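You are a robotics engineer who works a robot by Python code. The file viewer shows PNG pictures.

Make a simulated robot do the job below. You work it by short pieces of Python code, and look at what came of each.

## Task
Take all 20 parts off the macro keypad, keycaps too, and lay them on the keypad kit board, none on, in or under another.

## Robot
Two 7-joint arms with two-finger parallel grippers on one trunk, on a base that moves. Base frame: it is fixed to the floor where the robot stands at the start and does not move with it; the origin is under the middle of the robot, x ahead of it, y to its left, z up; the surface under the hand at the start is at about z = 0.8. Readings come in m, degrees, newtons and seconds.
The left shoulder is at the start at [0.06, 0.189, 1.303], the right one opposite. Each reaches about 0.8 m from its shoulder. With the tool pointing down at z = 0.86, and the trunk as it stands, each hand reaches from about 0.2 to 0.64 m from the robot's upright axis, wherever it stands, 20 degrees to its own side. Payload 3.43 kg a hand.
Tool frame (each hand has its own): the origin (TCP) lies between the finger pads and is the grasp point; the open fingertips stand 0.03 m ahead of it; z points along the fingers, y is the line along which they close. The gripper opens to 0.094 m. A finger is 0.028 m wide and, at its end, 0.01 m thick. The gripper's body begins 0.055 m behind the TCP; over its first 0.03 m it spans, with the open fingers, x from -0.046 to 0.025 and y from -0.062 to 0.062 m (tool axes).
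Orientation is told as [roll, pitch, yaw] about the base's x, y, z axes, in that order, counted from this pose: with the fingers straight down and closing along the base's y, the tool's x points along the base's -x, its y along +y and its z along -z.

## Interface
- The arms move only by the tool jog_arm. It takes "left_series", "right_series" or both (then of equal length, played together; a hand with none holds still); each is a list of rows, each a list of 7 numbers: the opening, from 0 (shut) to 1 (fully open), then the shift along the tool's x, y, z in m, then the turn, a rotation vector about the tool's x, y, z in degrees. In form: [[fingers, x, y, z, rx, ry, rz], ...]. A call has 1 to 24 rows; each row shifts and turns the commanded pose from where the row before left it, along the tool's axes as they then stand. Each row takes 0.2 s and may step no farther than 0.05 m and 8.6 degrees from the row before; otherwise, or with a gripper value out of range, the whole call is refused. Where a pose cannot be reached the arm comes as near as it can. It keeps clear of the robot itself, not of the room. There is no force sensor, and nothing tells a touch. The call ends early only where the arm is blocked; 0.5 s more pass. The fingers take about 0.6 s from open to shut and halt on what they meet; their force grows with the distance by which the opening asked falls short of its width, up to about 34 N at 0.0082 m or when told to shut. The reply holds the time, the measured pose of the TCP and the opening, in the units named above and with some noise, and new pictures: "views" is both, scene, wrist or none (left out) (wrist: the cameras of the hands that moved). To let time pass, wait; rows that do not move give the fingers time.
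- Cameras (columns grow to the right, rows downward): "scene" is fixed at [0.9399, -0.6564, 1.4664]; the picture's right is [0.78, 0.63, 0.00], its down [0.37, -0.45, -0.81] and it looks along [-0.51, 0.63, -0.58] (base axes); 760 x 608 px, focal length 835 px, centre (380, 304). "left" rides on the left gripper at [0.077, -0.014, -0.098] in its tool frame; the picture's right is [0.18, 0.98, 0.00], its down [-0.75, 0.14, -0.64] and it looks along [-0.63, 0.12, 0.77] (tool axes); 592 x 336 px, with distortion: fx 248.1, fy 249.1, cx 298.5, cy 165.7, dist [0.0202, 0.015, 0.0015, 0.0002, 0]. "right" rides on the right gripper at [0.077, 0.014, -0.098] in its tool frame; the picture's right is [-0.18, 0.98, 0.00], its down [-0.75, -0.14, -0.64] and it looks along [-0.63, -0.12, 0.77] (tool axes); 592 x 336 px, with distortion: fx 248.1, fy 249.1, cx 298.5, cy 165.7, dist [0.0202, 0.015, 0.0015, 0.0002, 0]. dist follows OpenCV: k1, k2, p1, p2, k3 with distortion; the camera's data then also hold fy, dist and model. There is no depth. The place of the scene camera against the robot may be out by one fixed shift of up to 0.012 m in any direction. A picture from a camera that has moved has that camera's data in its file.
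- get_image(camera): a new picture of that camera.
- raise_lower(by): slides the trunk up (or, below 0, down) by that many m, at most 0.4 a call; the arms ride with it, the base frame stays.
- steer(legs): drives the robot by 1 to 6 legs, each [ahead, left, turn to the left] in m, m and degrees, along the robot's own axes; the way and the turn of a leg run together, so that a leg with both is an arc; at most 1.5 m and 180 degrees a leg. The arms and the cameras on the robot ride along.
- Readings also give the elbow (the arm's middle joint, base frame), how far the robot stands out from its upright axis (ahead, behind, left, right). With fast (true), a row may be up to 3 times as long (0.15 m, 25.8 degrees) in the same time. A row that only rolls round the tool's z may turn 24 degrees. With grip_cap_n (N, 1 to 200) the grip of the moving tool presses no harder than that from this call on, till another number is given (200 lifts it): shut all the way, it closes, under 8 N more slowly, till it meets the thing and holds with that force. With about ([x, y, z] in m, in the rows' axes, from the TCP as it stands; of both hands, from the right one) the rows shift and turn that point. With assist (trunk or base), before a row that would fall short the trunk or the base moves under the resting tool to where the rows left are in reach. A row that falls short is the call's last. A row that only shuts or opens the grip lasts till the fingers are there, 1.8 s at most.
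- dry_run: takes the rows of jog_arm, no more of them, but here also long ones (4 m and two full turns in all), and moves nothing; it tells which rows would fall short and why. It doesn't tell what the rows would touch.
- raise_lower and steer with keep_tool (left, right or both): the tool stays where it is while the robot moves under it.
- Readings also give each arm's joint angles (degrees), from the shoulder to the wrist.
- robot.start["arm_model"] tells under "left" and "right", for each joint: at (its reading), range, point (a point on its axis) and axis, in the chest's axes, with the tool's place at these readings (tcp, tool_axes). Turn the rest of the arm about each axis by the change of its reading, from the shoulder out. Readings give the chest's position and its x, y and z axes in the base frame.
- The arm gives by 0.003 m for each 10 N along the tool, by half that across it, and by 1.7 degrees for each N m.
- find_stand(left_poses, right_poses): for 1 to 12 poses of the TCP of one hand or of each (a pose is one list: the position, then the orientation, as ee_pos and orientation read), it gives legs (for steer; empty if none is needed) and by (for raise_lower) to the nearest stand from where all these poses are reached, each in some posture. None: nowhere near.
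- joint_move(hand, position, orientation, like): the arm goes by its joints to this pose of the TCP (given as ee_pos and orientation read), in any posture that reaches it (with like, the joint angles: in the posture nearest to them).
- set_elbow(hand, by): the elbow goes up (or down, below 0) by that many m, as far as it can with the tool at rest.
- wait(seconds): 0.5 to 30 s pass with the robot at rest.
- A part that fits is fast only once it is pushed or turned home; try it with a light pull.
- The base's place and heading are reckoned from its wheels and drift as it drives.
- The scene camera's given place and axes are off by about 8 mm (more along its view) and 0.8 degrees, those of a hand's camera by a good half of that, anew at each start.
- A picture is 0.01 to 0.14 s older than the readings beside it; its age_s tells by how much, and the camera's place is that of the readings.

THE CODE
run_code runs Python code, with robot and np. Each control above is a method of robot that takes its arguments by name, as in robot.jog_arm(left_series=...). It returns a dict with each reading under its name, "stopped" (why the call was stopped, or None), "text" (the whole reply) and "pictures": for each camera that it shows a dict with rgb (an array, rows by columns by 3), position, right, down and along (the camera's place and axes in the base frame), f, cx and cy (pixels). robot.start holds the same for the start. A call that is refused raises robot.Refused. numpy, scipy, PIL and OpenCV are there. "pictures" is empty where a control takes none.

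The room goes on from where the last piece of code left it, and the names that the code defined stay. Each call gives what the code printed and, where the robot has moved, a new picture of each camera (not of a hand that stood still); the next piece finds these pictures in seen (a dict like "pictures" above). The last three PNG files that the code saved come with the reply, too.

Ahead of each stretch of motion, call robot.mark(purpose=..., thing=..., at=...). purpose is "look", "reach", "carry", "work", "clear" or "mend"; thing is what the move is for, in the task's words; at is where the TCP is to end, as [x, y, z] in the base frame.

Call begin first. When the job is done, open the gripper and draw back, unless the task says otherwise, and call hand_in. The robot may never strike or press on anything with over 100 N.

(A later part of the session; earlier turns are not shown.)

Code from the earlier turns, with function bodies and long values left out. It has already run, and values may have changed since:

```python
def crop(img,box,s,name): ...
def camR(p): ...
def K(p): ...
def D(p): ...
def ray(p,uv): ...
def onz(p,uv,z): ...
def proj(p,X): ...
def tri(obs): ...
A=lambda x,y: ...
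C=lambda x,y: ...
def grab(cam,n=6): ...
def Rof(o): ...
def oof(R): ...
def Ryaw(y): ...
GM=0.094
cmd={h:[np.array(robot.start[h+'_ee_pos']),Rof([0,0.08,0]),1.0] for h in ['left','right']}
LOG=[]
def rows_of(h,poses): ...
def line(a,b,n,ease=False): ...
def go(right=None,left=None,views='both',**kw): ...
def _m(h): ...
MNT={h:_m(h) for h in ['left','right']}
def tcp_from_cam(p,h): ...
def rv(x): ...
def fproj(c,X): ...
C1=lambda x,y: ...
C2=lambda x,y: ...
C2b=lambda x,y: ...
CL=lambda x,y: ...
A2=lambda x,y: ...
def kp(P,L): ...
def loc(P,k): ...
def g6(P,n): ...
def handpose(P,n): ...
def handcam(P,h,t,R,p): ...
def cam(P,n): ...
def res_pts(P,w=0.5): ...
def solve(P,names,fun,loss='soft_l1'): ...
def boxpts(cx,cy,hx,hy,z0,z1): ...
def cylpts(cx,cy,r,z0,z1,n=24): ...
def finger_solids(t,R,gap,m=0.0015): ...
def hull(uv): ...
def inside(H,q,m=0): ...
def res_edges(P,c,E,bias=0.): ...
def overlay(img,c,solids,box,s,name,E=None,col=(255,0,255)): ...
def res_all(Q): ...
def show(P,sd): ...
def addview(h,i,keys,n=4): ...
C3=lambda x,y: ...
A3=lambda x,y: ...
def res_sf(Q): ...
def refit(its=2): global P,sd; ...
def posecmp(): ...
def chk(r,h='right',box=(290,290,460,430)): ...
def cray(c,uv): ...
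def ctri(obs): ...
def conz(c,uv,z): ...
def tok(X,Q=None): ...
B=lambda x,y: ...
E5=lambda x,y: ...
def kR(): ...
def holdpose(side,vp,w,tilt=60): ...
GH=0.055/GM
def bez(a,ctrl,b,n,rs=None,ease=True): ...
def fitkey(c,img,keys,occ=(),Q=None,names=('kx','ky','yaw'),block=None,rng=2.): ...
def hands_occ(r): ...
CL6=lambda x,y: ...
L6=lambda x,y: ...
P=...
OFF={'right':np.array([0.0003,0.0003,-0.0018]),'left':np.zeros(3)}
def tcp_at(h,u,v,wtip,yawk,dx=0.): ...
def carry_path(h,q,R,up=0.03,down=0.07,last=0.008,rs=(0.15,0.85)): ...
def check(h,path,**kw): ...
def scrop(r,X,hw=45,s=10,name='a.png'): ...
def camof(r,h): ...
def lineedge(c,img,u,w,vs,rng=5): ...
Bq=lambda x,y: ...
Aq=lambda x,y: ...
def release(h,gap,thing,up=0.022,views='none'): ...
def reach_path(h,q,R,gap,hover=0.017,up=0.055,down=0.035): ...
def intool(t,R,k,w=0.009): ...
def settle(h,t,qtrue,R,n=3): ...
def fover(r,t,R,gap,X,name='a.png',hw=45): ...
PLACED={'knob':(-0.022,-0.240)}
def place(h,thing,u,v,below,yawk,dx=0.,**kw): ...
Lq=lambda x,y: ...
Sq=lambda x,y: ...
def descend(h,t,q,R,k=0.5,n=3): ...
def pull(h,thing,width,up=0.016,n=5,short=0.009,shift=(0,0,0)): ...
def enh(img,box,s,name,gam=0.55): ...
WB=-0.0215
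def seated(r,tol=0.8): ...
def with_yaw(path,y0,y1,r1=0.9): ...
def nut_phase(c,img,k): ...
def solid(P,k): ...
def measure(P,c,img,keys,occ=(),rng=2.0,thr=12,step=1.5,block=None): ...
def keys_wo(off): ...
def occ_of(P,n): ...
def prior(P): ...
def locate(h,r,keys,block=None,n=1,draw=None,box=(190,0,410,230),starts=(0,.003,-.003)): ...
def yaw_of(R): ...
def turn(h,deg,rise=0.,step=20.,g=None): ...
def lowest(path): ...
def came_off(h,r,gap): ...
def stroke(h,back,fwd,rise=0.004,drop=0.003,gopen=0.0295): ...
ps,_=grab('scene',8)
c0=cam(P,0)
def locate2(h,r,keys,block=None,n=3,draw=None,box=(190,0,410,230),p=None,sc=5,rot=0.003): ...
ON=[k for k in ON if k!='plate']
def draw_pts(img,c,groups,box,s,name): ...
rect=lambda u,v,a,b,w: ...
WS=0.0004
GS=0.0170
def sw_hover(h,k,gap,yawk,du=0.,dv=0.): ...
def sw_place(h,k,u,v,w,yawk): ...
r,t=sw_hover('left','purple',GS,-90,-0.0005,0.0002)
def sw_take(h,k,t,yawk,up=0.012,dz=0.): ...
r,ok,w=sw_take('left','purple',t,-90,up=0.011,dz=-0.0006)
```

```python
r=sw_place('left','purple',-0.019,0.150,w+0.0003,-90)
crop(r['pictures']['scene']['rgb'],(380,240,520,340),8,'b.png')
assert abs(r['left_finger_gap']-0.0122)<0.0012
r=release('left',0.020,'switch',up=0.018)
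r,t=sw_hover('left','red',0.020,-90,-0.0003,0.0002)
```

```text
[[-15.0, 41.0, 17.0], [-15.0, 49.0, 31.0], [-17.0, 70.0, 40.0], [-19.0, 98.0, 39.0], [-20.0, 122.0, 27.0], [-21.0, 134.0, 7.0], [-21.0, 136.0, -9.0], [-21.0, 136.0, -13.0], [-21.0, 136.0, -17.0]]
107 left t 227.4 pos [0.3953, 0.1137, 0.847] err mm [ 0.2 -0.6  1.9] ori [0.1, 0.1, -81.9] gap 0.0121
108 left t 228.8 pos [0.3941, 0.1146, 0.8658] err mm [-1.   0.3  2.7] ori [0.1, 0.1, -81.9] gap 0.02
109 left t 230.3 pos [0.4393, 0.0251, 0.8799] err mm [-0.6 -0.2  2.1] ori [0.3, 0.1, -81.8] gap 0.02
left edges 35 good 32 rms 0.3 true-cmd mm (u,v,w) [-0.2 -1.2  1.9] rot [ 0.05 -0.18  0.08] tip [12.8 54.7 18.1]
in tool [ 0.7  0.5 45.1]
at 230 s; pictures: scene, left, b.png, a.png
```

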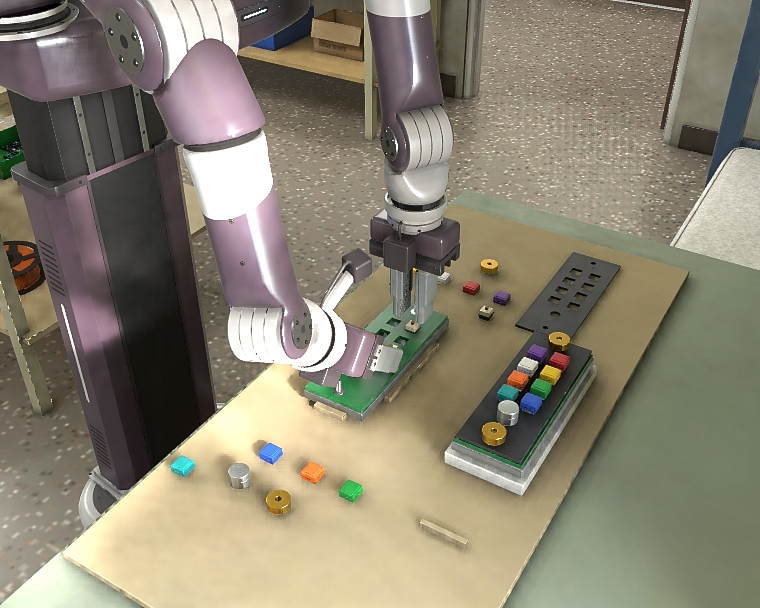

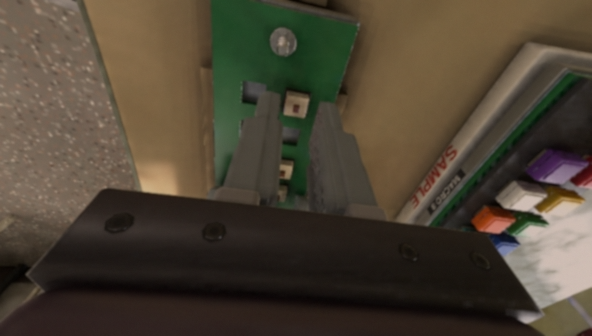

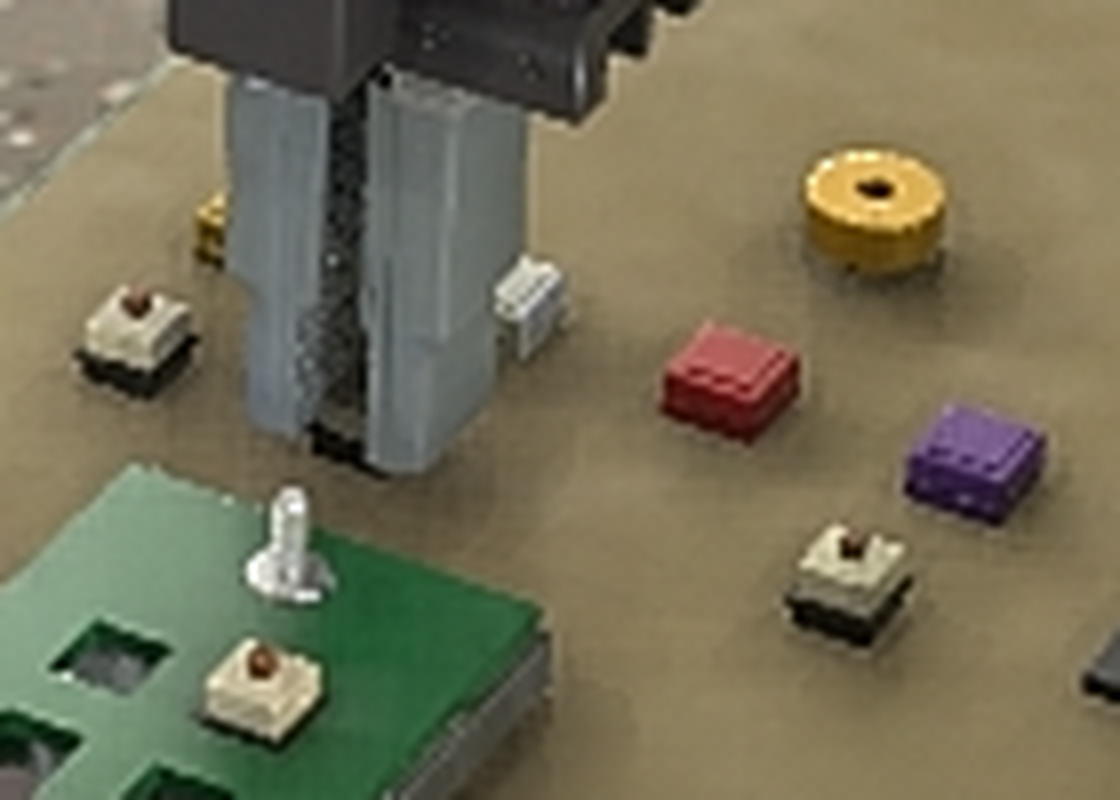

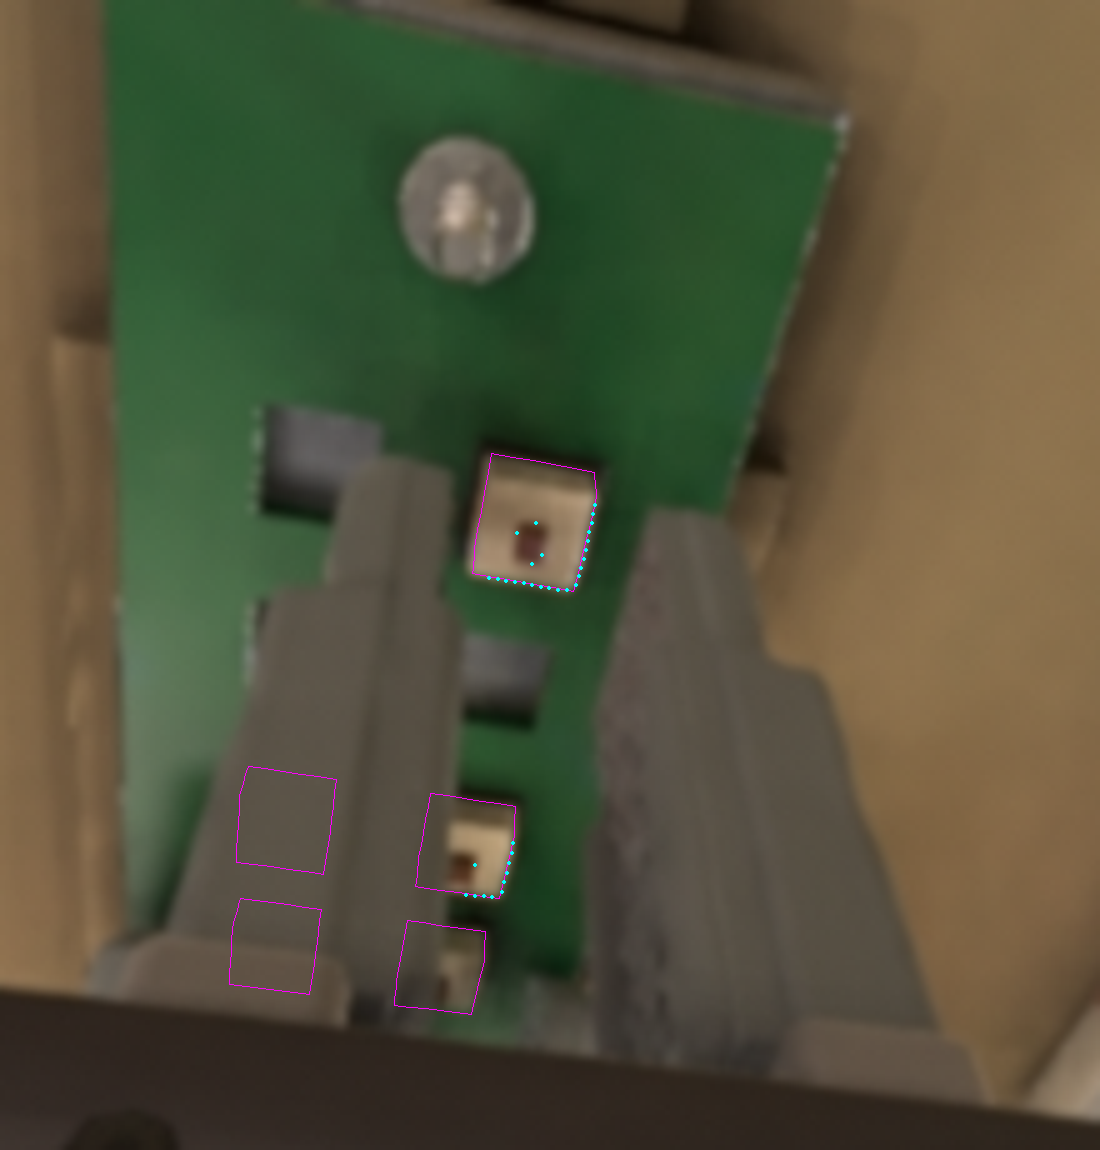

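```python
r,ok,w=sw_take('left','red',t,-90,up=0.012,dz=-0.0005); print(ok,w)
crop(grab('right',2)[0]['rgb'],(230,0,390,130),7,'b.png')
if ok: r=sw_place('left','red',0.026,0.150,w+0.0003,-90)
# look back at how the hands swapped roles before
for i,L in enumerate(LOG):
    c=L['cmd']; 
    if 15<=i<=60: print(i,L['r']['time_s'],'L',(tok(c['left'][0])*1e3).round(0),round(np.degrees(np.arccos(-c['left'][1][2,2]))),L['r'].get('left_joint angles'),'R',(tok(c['right'][0])*1e3).round(0),round(np.degrees(np.arccos(np.clip(-c['right'][1][2,2],-1,1)))))
```

```text
110 left t 231.1 pos [0.4406, 0.0251, 0.8613] err mm [ 0.2 -0.7  1.2] ori [0.3, 0.0, -81.8] gap 0.02
left edges 30 good 26 rms 0.35 true-cmd mm (u,v,w) [ 0.1 -0.8  1.3] rot [ 0.   -0.11  0.11] tip [13.6 55.5 -0.3]
111 left t 232.8 pos [0.4407, 0.0268, 0.8739] err mm [0.3 1.  1.8] ori [0.3, 0.0, -81.8] gap 0.0122
True -0.0002638062806668007
[[12.0, 42.0, 18.0], [12.0, 50.0, 32.0], [15.0, 71.0, 41.0], [19.0, 98.0, 40.0], [22.0, 123.0, 27.0], [24.0, 134.0, 7.0], [24.0, 136.0, -9.0], [24.0, 136.0, -13.0], [24.0, 136.0, -17.0]]
112 left t 234.9 pos [0.4393, 0.1203, 0.8463] err mm [-0.4 -0.2  1.4] ori [0.3, 0.0, -81.8] gap 0.0122
15 27.3 L [ 0. 54. 26.] 50 [-1.6, 80.8, 18.8, 79.8, 99.4, 50.5, 0.5] R [ -68. -201.    6.] 0
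16 28.8 L [ 0. 54. 26.] 50 [-1.6, 80.8, 18.8, 79.8, 99.4, 50.5, 0.5] R [ -68. -201.   28.] 0
17 31.0 L [ 0. 54. 26.] 50 [-1.6, 80.8, 18.8, 79.8, 99.4, 50.5, 0.5] R [ 14. -27.  51.] 0
18 31.9 L [ 0. 54. 26.] 50 [-1.6, 80.8, 18.8, 79.8, 99.4, 50.5, 0.4] R [ 14. -27.  34.] 0
19 34.0 L [ 0. 54. 26.] 50 [-1.6, 80.8, 18.8, 79.8, 99.4, 50.5, 0.5] R [ 14. -27.  50.] 0
20 36.1 L [ 0. 54. 26.] 50 [-1.6, 80.8, 18.8, 79.8, 99.4, 50.5, 0.5] R [ -16. -197.    6.] 0
21 37.8 L [ 0. 54. 26.] 50 [-1.6, 80.8, 18.8, 79.8, 99.4, 50.5, 0.5] R [ -16. -197.   28.] 0
22 39.8 L [ 0. 54. 26.] 50 [-1.6, 80.8, 18.8, 79.8, 99.4, 50.5, 0.4] R [ 14. -26.  39.] 0
23 40.6 L [ 0. 54. 26.] 50 [-1.6, 80.9, 18.7, 79.7, 99.3, 50.5, 0.6] R [ 14. -26.  27.] 0
24 41.5 L [ 0. 54. 26.] 50 [-1.6, 80.9, 18.8, 79.7, 99.3, 50.5, 0.6] R [ 15. -26.  27.] 0
25 43.4 L [ 0. 54. 26.] 50 [-1.6, 80.8, 18.8, 79.8, 99.4, 50.5, 0.5] R [ 14. -26.  46.] 0
26 44.4 L [ 0. 54. 26.] 50 [-1.6, 80.8, 18.8, 79.8, 99.4, 50.5, 0.5] R [ 14. -26.  27.] 0
27 45.0 L [ 0. 54. 26.] 50 [-1.6, 80.9, 18.7, 79.7, 99.3, 50.5, 0.6] R [ 14. -26.  27.] 0
28 46.1 L [ 0. 54. 26.] 50 [-1.6, 80.8, 18.8, 79.9, 99.4, 50.5, 0.4] R [ 14. -26.  34.] 0
29 46.9 L [ 0. 54. 26.] 50 [-1.6, 80.5, 18.9, 80.1, 99.5, 50.6, 0.1] R [ 14. -26.  39.] 0
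30 47.7 L [ 0. 54. 24.] 50 [-1.4, 80.6, 18.9, 79.9, 99.3, 50.8, 0.3] R [ 14. -26.  42.] 0
31 49.9 L [ 0. 54. 26.] 50 [-1.6, 80.8, 18.8, 79.7, 99.3, 50.5, 0.6] R [ 14. -26.  47.] 0
32 52.1 L [-1. 63. 26.] 50 [-0.1, 80.5, 19.3, 80.2, 98.4, 50.6, -0.3] R [-20.  -5.  50.] 0
33 53.0 L [-1. 63. 26.] 50 [-0.1, 80.5, 19.3, 80.2, 98.4, 50.6, -0.3] R [-20.  -5.  37.] 0
34 55.1 L [-1. 63. 26.] 50 [-0.1, 80.5, 19.3, 80.2, 98.4, 50.6, -0.3] R [-20.  -5.  51.] 0
35 57.5 L [-1. 63. 26.] 50 [-0.1, 80.4, 19.4, 80.2, 98.4, 50.6, -0.4] R [  31. -202.   10.] 0
36 59.6 L [-1. 63. 26.] 50 [-0.1, 80.4, 19.4, 80.2, 98.4, 50.6, -0.4] R [  31. -202.   32.] 0
37 62.9 L [-1. 63. 26.] 50 [-0.1, 80.5, 19.3, 80.2, 98.4, 50.6, -0.3] R [14.  1. 35.] 0
38 65.0 L [-1. 63. 26.] 50 [-0.1, 80.5, 19.3, 80.2, 98.4, 50.6, -0.3] R [14.  1. 49.] 0
39 67.6 L [-1. 63. 26.] 50 [-0.1, 80.4, 19.4, 80.3, 98.5, 50.6, -0.4] R [  84. -196.    8.] 0
40 69.1 L [-1. 63. 26.] 50 [-0.1, 80.4, 19.4, 80.2, 98.4, 50.6, -0.4] R [  84. -196.   30.] 0
41 72.3 L [-1. 63. 26.] 50 [-0.1, 80.5, 19.3, 80.2, 98.4, 50.6, -0.3] R [  1. -88.  51.] 0
42 73.3 L [-1. 63. 26.] 50 [-0.1, 80.5, 19.4, 80.2, 98.4, 50.6, -0.4] R [  0. -89.  34.] 0
43 73.9 L [-1. 63. 26.] 50 [-0.1, 80.5, 19.3, 80.2, 98.4, 50.6, -0.3] R [  0. -89.  34.] 0
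44 75.5 L [-1. 63. 26.] 50 [-0.1, 80.5, 19.3, 80.2, 98.4, 50.6, -0.4] R [  0. -89.  34.] 0
45 77.8 L [-1. 63. 26.] 50 [-0.1, 81.3, 19.2, 79.5, 98.4, 50.6, -0.3] R [  0. -89.  38.] 0
46 82.0 L [-1. 63. 26.] 50 [-0.1, 81.3, 19.2, 79.4, 98.4, 50.6, -0.3] R [  0. -89.  37.] 0
47 85.3 L [-1. 63. 26.] 50 [-0.1, 81.3, 19.2, 79.5, 98.4, 50.6, -0.3] R [  0. -89.  39.] 0
48 85.9 L [-1. 63. 26.] 50 [-0.1, 81.2, 19.2, 79.5, 98.3, 50.6, -0.3] R [  0. -89.  42.] 0
49 90.0 L [-1. 63. 26.] 50 [-0.1, 82.6, 18.0, 79.4, 98.4, 50.6, -0.3] R [  0. -89.  38.] 0
50 93.4 L [-1. 63. 26.] 50 [-0.1, 82.5, 18.1, 79.5, 98.4, 50.6, -0.4] R [  0. -89.  42.] 0
51 97.6 L [-1. 63. 26.] 50 [-0.1, 82.6, 18.0, 79.4, 98.4, 50.6, -0.3] R [  0. -89.  38.] 0
52 100.8 L [-1. 63. 26.] 50 [-0.1, 82.4, 18.1, 79.5, 98.4, 50.6, -0.5] R [  0. -89.  43.] 0
53 104.9 L [-1. 63. 26.] 50 [-0.1, 82.5, 18.0, 79.4, 98.4, 50.6, -0.3] R [  0. -89.  39.] 0
54 108.2 L [-1. 63. 26.] 50 [-0.1, 82.6, 18.0, 79.4, 98.4, 50.6, -0.3] R [  0. -89.  43.] 0
55 109.3 L [-1. 63. 26.] 50 [-0.1, 82.6, 18.0, 79.4, 98.4, 50.6, -0.3] R [  0. -89.  57.] 0
56 111.9 L [-1. 63. 26.] 50 [-0.1, 82.0, 18.1, 79.9, 98.5, 50.5, -0.4] R [  33. -247.   10.] 0
57 113.7 L [-1. 63. 56.] 50 [-0.5, 76.1, 19.6, 85.0, 99.5, 50.0, -1.4] R [  33. -247.   34.] 0
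58 118.3 L [20. 21. 54.] 0 [-26.7, 72.5, 10.8, 77.6, 0.0, 18.8, -10.4] R [  1. -44.  45.] 50
code87:7: RuntimeWarning: invalid value encountered in arccos
  if 15<=i<=60: print(i,L['r']['time_s'],'L',(tok(c['left'][0])*1e3).round(0),round(np.degrees(np.arccos(-c['left'][1][2,2]))),L['r'].get('left_joint angles'),'R',(tok(c['right'][0])*1e3).round(0),round(np.degrees(np.arccos(np.clip(-c['right'][1][2,2],-1,1)))))
Traceback (most recent call last):
  File "code87", line 7, in <module>
    if 15<=i<=60: print(i,L['r']['time_s'],'L',(tok(c['left'][0])*1e3).round(0),round(np.degrees(np.arccos(-c['left'][1][2,2]))),L['r'].get('left_joint angles'),'R',(tok(c['right'][0])*1e3).round(0),round(np.degrees(np.arccos(np.clip(-c['right'][1][2,2],-1,1)))))
                                                                                ~~~~~^^^^^^^^^^^^^^^^^^^^^^^^^^^^^^^^^^^^^^^^^^^
ValueError: cannot convert float NaN to integer
at 235 s; pictures: scene, left, b.png
```

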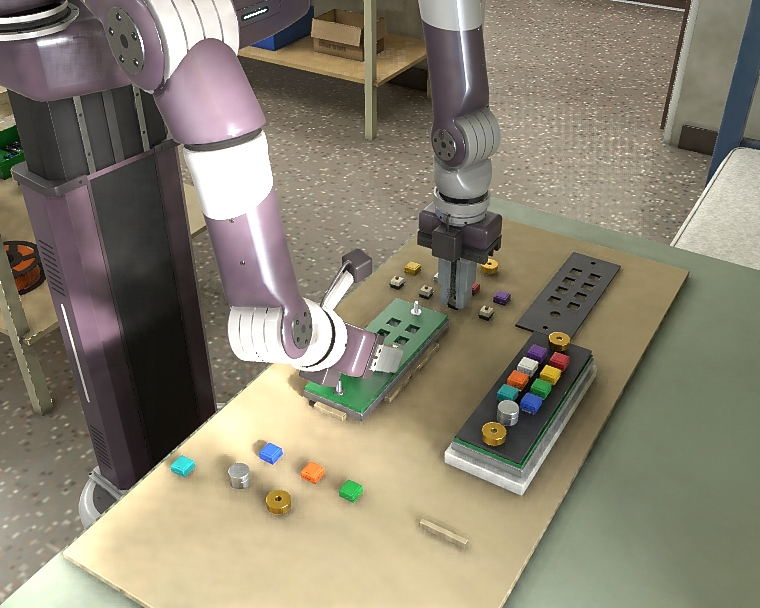

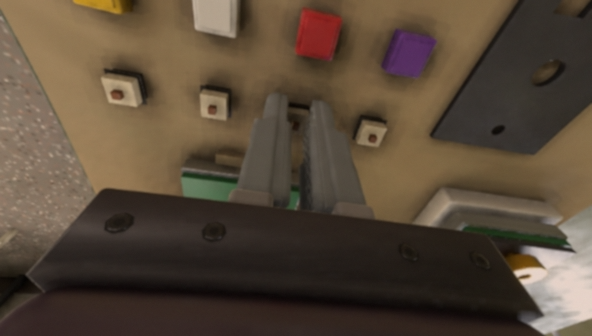

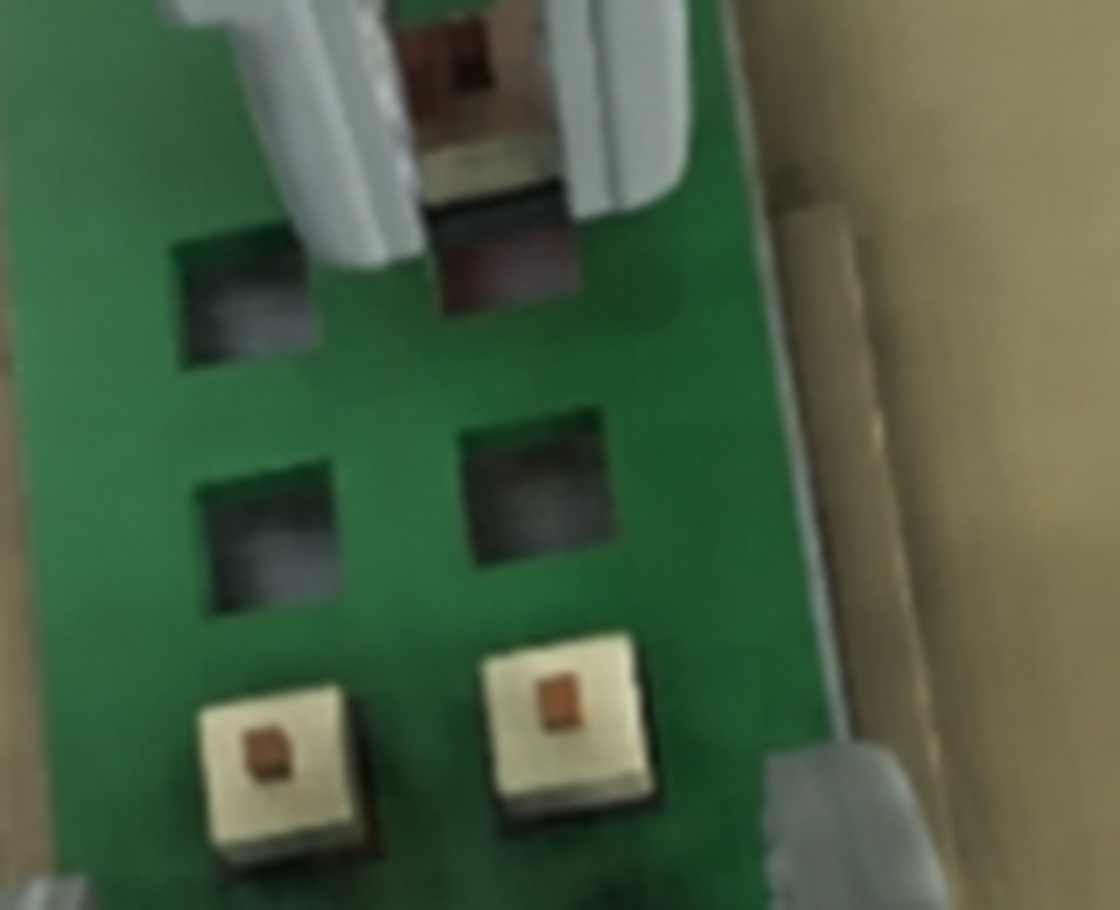

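```python
print([j['range'] for j in robot.start['arm_model']['right']['joints']] if 'joints' in robot.start['arm_model']['right'] else robot.start['arm_model']['right'])
def dry2(pL,pR):
    n=max(len(pL),len(pR)); pL=pL+[pL[-1]]*(n-len(pL)); pR=pR+[pR[-1]]*(n-len(pR))
    return robot.dry_run(left_series=rows_of('left',pL),right_series=rows_of('right',pR))['text']
def hold_shift(vp,pre=0.0055):
    a=cmd['right']; ph,Rr=holdpose(-1,vp,-0.0020,49); ph=ph+OFF['right']; g=a[2]
    up=np.array([a[0][0],a[0][1],ph[2]+0.003]); b=ph+[0,0,0.003]
    return [((a[0]+up)/2,Rr,g),(up,Rr,g),(0.7*up+0.3*b+[0,0,0.003],Rr,g),(0.2*up+0.8*b+[0,0,0.003],Rr,g),(b,Rr,g),(ph-[0,0,0.0015],Rr,g),(ph-[0,0,pre],Rr,g)]
for k,vp in [('blue',-0.078),('blue',-0.072),('blue',-0.066),('blue',-0.058),('blue',-0.045),('teal',-0.072),('green',-0.048)]:
    u,v,_=loc(P,k); q,R=tcp_at('left',u,v,WS,-90)
    pL=reach_path('left',q,R,GS,hover=0.017,up=0.06,down=0.04); pL+=line(pL[-1],(q,R,GS/GM),2)+line((q,R,GS/GM),(q+[0,0,0.04],R,GS/GM),3)
    print(k,vp,dry2(pL,hold_shift(vp))[:600]); print()
```

```text
{'at': [-10.29, 7.7, 20.98, 128.95, -0.01, 22.36, 10.29], 'range': [[-129.0, 129.0], [-18.0, 155.0], [-26.0, 95.0], [2.0, 147.0], [-164.0, 164.0], [-115.0, 55.0], [-172.0, 172.0]], 'point': [[0.0585, -0.1887, -0.0995], [0.0584, -0.1887, 0.0005], [0.0791, -0.1849, 0.1578], [0.1839, -0.1658, 0.2806], [0.2479, -0.1542, 0.2138], [0.317, -0.1418, 0.0438], [0.3171, -0.1418, -0.0262]], 'axis': [[0.0012, -0.0001, -1.0], [-0.1786, 0.9839, -0.0003], [-0.1786, 0.9839, -0.0003], [-0.1786, 0.9839, -0.0003], [0.3756, 0.0679, -0.9243], [-0.1788, 0.9839, -0.0004], [0.0013, -0.0002, -1.0]], 'slides': [False, False, False, False, False, False, False], 'tcp': [0.3173, -0.1418, -0.1612], 'tool_axes': [[-1.0, -0.0001, -0.0013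], [-0.0001, 1.0, -0.0002], [0.0013, -0.0002, -1.0]]}
blue -0.078 every row is in reach

blue -0.072 every row is in reach

blue -0.066 every row is in reach

blue -0.058 every row is in reach

blue -0.045 every row is in reach

teal -0.072 every row is in reach

green -0.048 every row is in reach
at 235 s; pictures: scene
```

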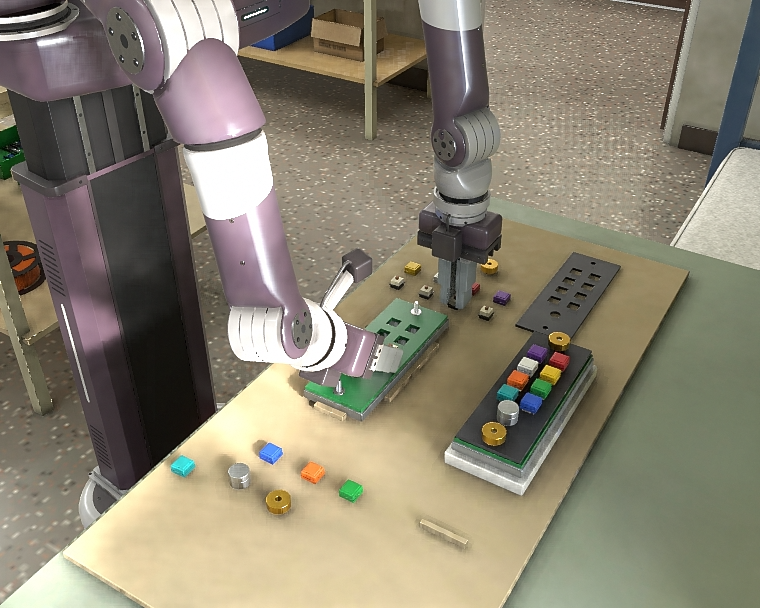

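```python
def campose(h,t,R): return t+R@MNT[h][0], (MNT[h][1]@R.T)
def cube(h,t,R,hs=0.015,back=0.030,front=0.0):
    c,A=campose(h,t,R); return np.array([c+A.T@[sx*hs,sy*hs,z] for sx in(-1,1) for sy in(-1,1) for z in(-back,front)])
def cyl(t,R,rad,z0,z1): return np.array([t+R@[rad*np.cos(a),rad*np.sin(a),z] for a in np.linspace(0,2*np.pi,24,endpoint=False) for z in(z0,z1)])
def tbox(t,R,x0,x1,y,z0,z1): return np.array([t+R@[x,s*y,z] for x in(x0,x1) for s in(-1,1) for z in(z0,z1)])
def handsolids(h,t,R): return [cube(h,t,R),tbox(t,R,-.046,-.02,.018,-.055,-.092),tbox(t,R,-.025,.025,.052,-.055,-.098),cyl(t,R,.036,-.098,-.135),cyl(t,R,.036,-.135,-.2)]
for i,nm in [(112,'a.png'),(96,'b.png')]:
    L=LOG[i]; tr=L['cmd']['right'][0]+[0,-0.0018,0.0086]; tl=L['cmd']['left'][0]-OFF['left']
    overlay(L['r']['pictures']['scene']['rgb'],c0,handsolids('right',tr,L['cmd']['right'][1])+handsolids('left',tl,L['cmd']['left'][1]),(220,110,520,400),4,nm,None)
L=LOG[86]; tr=L['cmd']['right'][0]+[0,-0.0018,0.0086]; tl=L['cmd']['left'][0]-OFF['left']
overlay(ps['rgb']*0+L['r']['pictures']['scene']['rgb'],c0,handsolids('left',tl,L['cmd']['left'][1]),(400,70,560,290),5,'c.png',None)
```

```text
at 235 s; pictures: a.png, b.png, c.png
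```

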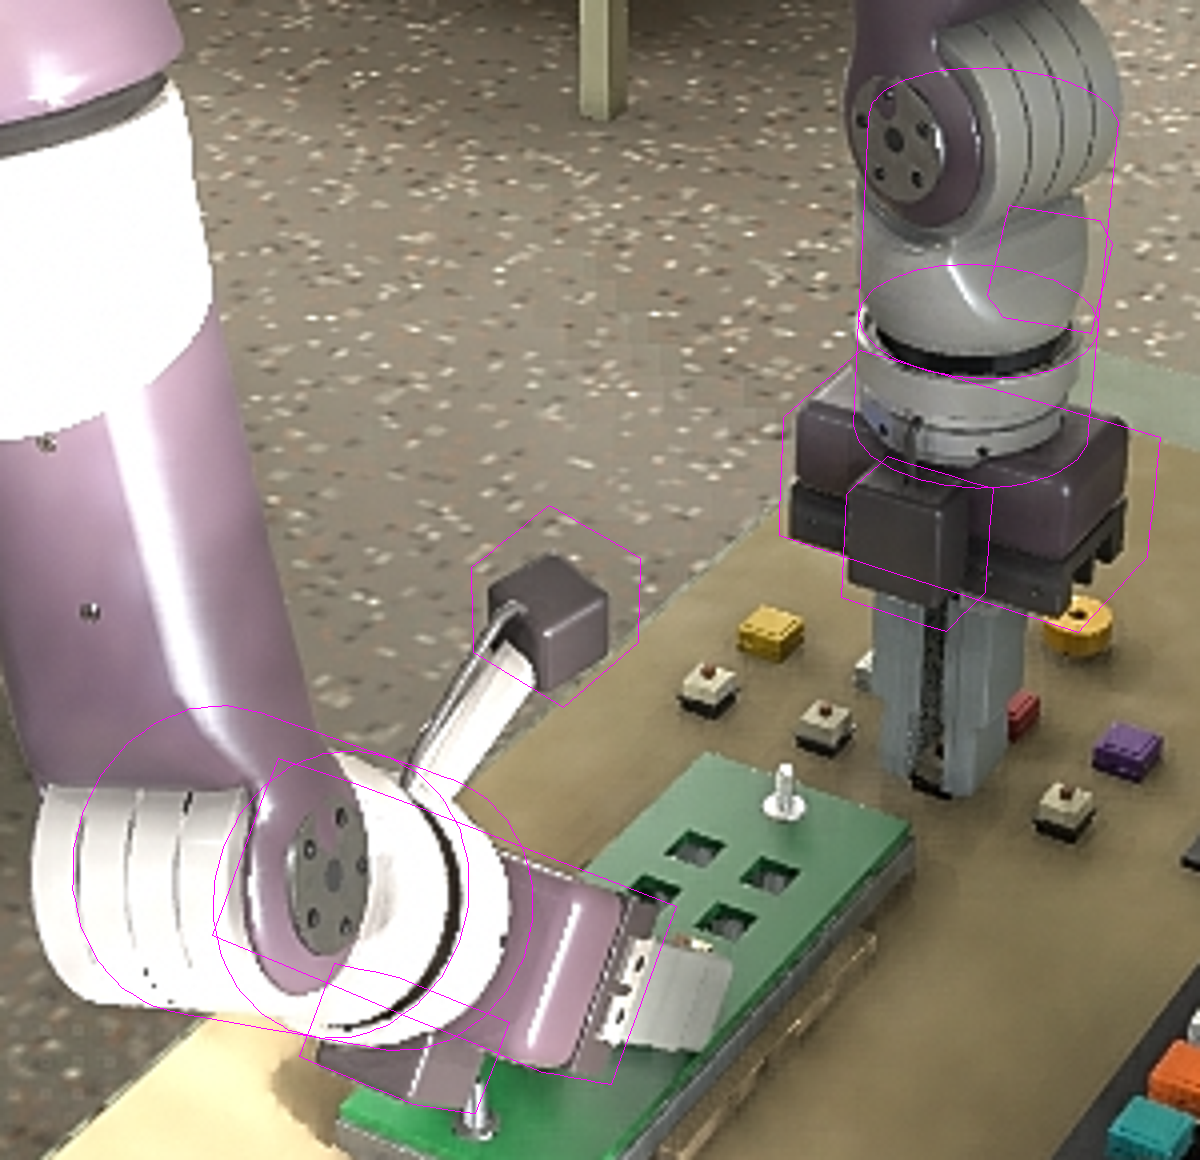

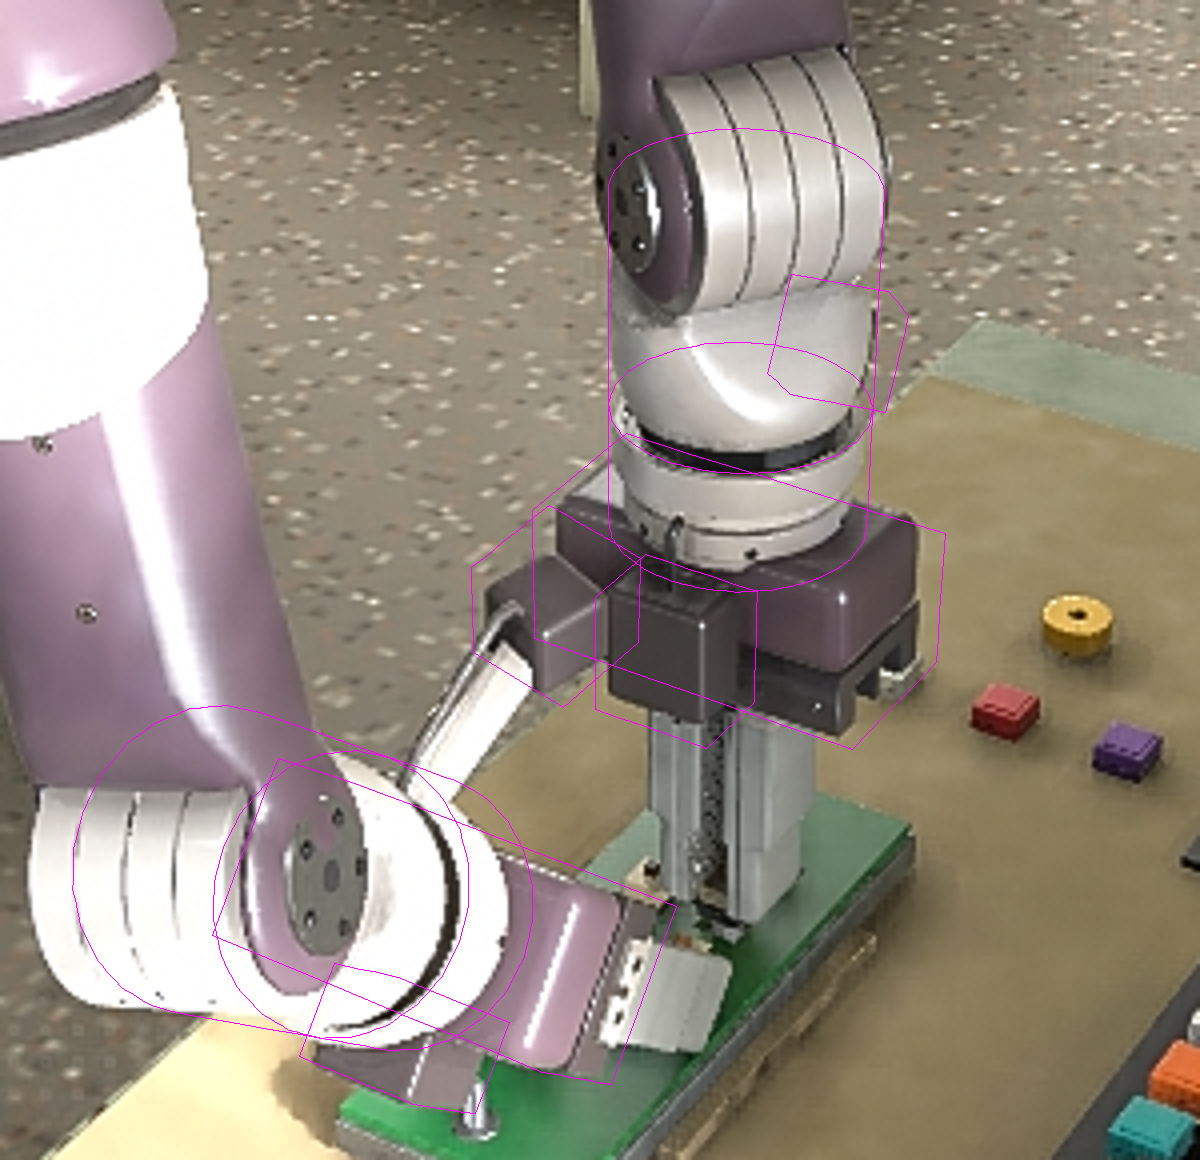

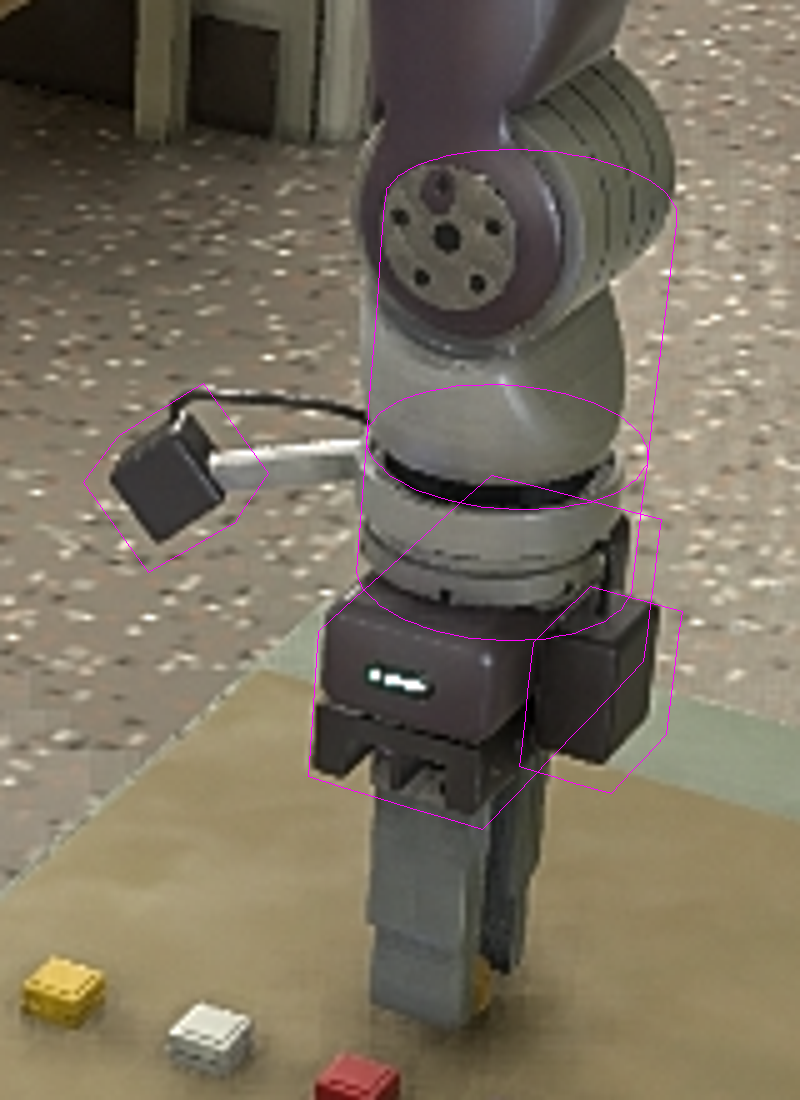

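```python
from scipy.optimize import nnls
def hdist(A,B):
    A=A*1e3;B=B*1e3;m=A.mean(0);A=A-m;B=B-m;W=1e3
    M=np.block([[A.T,-B.T],[W*np.ones((1,len(A))),np.zeros((1,len(B)))],[np.zeros((1,len(A))),W*np.ones((1,len(B)))]])
    x,_=nnls(M,np.r_[0,0,0,W,W],maxiter=5000); return np.linalg.norm(M[:3]@x)
def allsol(h,p,R,g):
    t=p-OFF[h]; S=handsolids(h,t,R)+finger_solids(t,R,g*GM,0.0)[:4]+[tbox(t,R,.03,.075,.022,-.105,-.135),tbox(t,R,-.025,.025,max(.052,g*GM/2+.02),-.05,-.07)]
    return S
def clearance(pL,pR):
    n=max(len(pL),len(pR)); pL=pL+[pL[-1]]*(n-len(pL)); pR=pR+[pR[-1]]*(n-len(pR)); out=[]
    for a,b in zip(pL,pR):
        SA,SB=allsol('left',*a),allsol('right',*b)
        out.append(min((round(hdist(A,B)),i,j) for i,A in enumerate(SA) for j,B in enumerate(SB)))
    return out
def held(vp): ph,Rr=holdpose(-1,vp,-0.0020,49); return [(ph+OFF['right'],Rr,GH if GH>0.2 else GH/GM)]
print(GH)
for k,vp in [('yellow',-0.028),('green',-0.046),('orange',-0.046),('blue',-0.072),('teal',-0.072)]:
    u,v,_=loc(P,k); q,R=tcp_at('left',u,v,WS,-90)
    print(k,clearance([(q+[0,0,z],R,0.02/GM) for z in(0,.017,.035,.05)],held(vp)))
q,R=tcp_at('left',0.092,-0.030,WB+0.0065,-90); print(clearance([(q+[0,0,z],R,0.02/GM) for z in(0,.017,.035,.05)],held(-0.072)))
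```

```text
0.5851063829787234
yellow [(23, 8, 7), (24, 7, 7), (29, 7, 7), (31, 1, 0)]
green [(15, 8, 7), (16, 7, 7), (22, 1, 0), (22, 1, 0)]
orange [(15, 6, 5), (16, 5, 5), (22, 1, 0), (22, 1, 0)]
blue [(14, 8, 7), (15, 7, 7), (22, 1, 0), (22, 1, 0)]
teal [(14, 6, 5), (15, 5, 5), (22, 1, 0), (22, 1, 0)]
[(29, 6, 7), (29, 6, 7), (33, 6, 8), (38, 5, 8)]
at 235 s; pictures: none, as the robot has not moved
```

```python
def hover_and_shift(k,vp,gap,du=0.,dv=0.,pre=0.0058):
    u,v,_=loc(P,k); q,R=tcp_at('left',u+du,v+dv,WS,-90)
    pL=reach_path('left',q,R,gap,hover=0.017,up=0.05,down=0.04); pR=hold_shift(vp,pre)
    if len(pL)<len(pR): pL=bez(cmd['left'],[cmd['left'][0]+[0,0,0.04],q+[0,0,0.05]],pL[-1],len(pR))
    cl=clearance(pL,pR); print(cl); assert min(cl)[0]>=10
    print(lowest(pL)[:,:3].tolist()); assert 'every row is in reach' in dry2(pL,pR)
    robot.mark(purpose='reach',thing='switch (under the %s keycap), with the other hand holding the keypad down'%k,at=q.tolist())
    r=go(left=pL,right=pR); t,Rm,c=locate2('left',r,ON,n=3,draw='a.png'); print('in tool',intool(t,Rm,k,0.003))
    locate2('right',r,[x for x in ON if x in('s_teal','s_blue')],n=3,draw='b.png'); print(r['right_joint angles'])
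    return r,t
r=release('left',GS,'switch',up=0.018)
r,t=hover_and_shift('green',-0.046,GS,-0.0003,0.0004)
```

```text
113 left t 236.4 pos [0.4403, 0.1213, 0.8653] err mm [0.6 0.8 2.4] ori [0.3, 0.0, -81.8] gap 0.017
[(132, 1, 7), (116, 7, 7), (95, 7, 7), (74, 7, 7), (50, 7, 7), (28, 7, 7), (17, 7, 7)]
[[17.0, 129.0, 15.0], [15.0, 108.0, 27.0], [12.0, 80.0, 34.0], [10.0, 50.0, 37.0], [7.0, 21.0, 35.0], [5.0, -2.0, 29.0], [4.0, -11.0, 16.0]]
114 right t 238.3 pos [0.4448, -0.0907, 0.8587] err mm [1.1 0.  8.1] ori [0.0, 49.6, -82.1] gap 0.0551
114 left t 238.3 pos [0.4478, -0.0286, 0.881] err mm [ 0.5 -1.   3.2] ori [0.3, 0.1, -81.8] gap 0.017
left edges 45 good 41 rms 0.33 true-cmd mm (u,v,w) [-0.  -1.9  1.8] rot [ 0.08 -0.16  0.09] tip [13.   0.7 18. ]
in tool [ 1.2  0.4 45.1]
right edges 52 good 49 rms 0.29 true-cmd mm (u,v,w) [ 0.5 -0.3  7.3] rot [ 0.3   0.1  -0.03] tip [  1.1 -37.1   6.7]
[7.9, 85.4, 15.2, 65.1, 63.7, 54.7, 16.8]
at 238 s; pictures: scene, right, left, a.png, b.png
```

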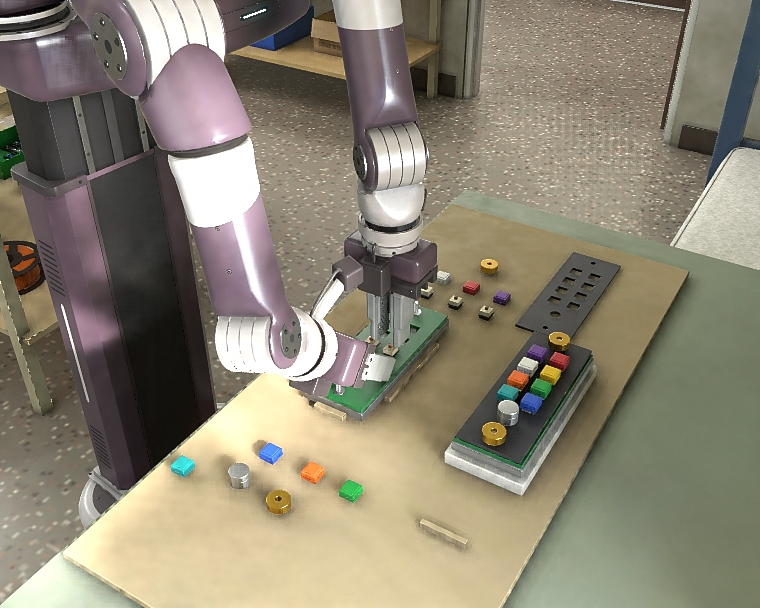

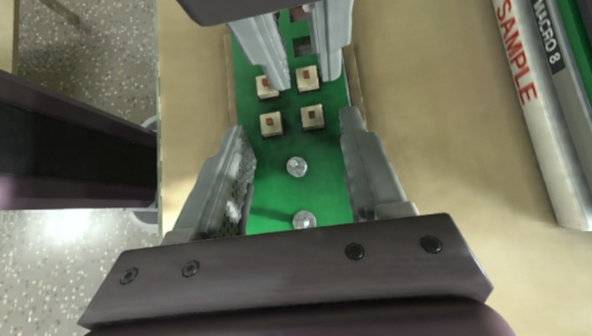

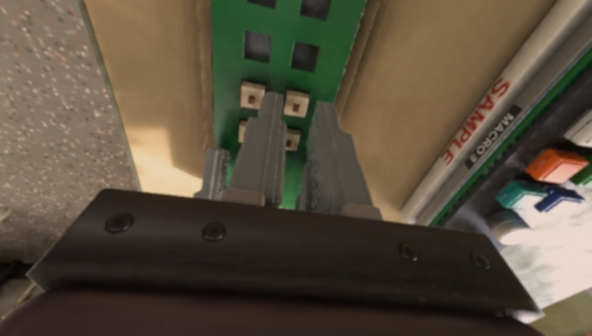

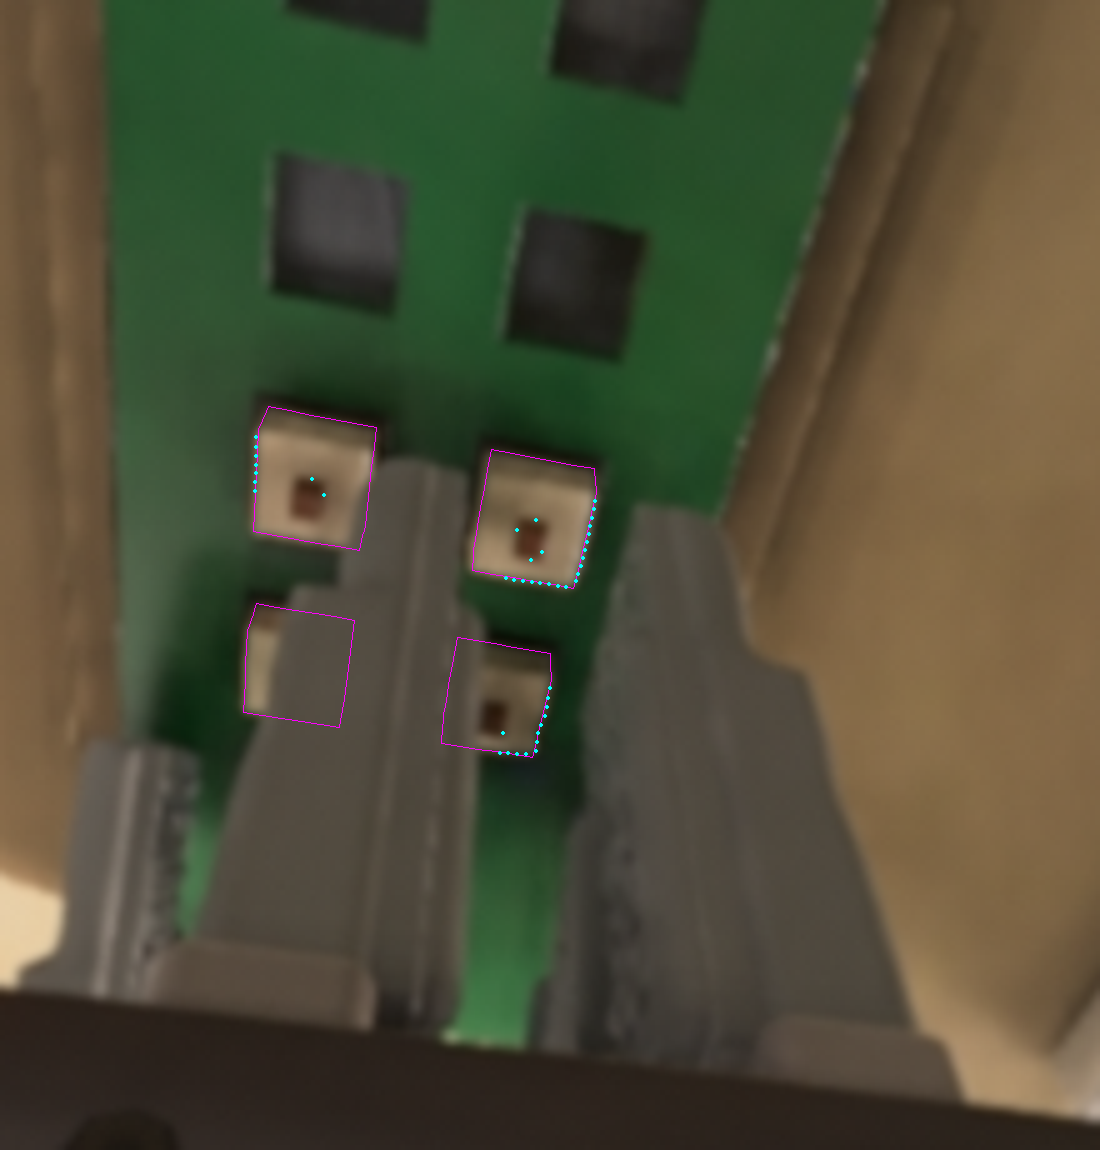

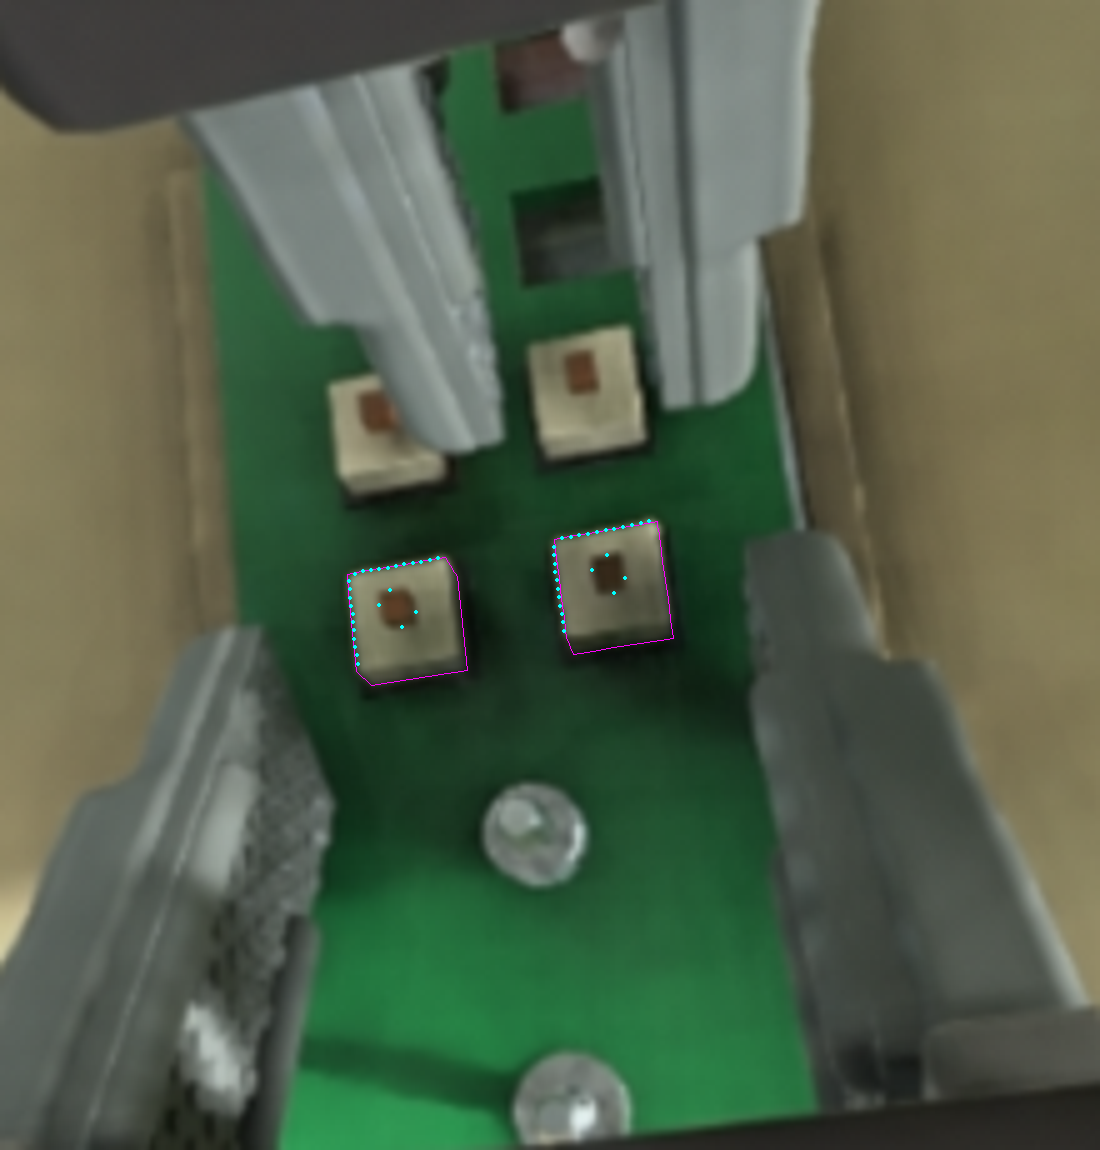

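```python
def sw_place2(k,u,v,w,up=0.014):
    h='left'; q,R=tcp_at(h,u,v,WB+0.0059+w,-90)
    a=cmd[h]; a1=(a[0]+[0,0,0.006],a[1],a[2]); b=(q+[0,0,0.008],R,a[2])
    n=int(np.ceil((np.linalg.norm(q-a[0])+0.05)/0.028))
    path=[a1]+bez(a1,[a1[0]+[0,0,up],q+[0,0,0.06]],b,n)+line(b,(q,R,a[2]),2)
    print([(tok(p-OFF[h]-[0,0,.03])*1e3).round().tolist() for p,_,_ in path]); check(h,path)
    cl=clearance(path,[(cmd['right'][0]+[0,0,0.0055],cmd['right'][1],cmd['right'][2])]); print(min(cl)); assert min(cl)[0]>=10
    robot.mark(purpose='carry',thing='switch to the keypad kit board',at=q.tolist())
    r=go(**{h:path}); PLACED['s_'+k]=(u,v); return r
r,ok,w=sw_take('left','green',t,-90,up=0.012,dz=-0.0004); print(ok,w)
crop(grab('right',2)[0]['rgb'],(230,20,390,150),7,'b.png')
if ok: r=sw_place2('green',0.092,0.088,w+0.0003)
```

```text
115 left t 239.3 pos [0.448, -0.0252, 0.862] err mm [0.3 1.5 1.7] ori [0.3, 0.0, -81.8] gap 0.017
left edges 36 good 32 rms 0.38 true-cmd mm (u,v,w) [0.5 0.  1.3] rot [ 0.04 -0.06  0.12] tip [13.8  3.4 -0.1]
116 left t 241.0 pos [0.4483, -0.0263, 0.8744] err mm [0.6 0.4 2.1] ori [0.3, 0.1, -81.8] gap 0.0122
True -7.420064262664283e-05
[[14.0, 3.0, 18.0], [21.0, 11.0, 25.0], [33.0, 25.0, 29.0], [49.0, 42.0, 30.0], [66.0, 60.0, 27.0], [81.0, 76.0, 19.0], [90.0, 86.0, 5.0], [92.0, 88.0, -7.0], [92.0, 88.0, -11.0], [92.0, 88.0, -15.0]]
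(17, 7, 7)
117 left t 243.2 pos [0.5131, 0.068, 0.8458] err mm [-0.5 -0.2  0.7] ori [0.3, 0.1, -81.8] gap 0.0122
at 243 s; pictures: scene, left, b.png
```

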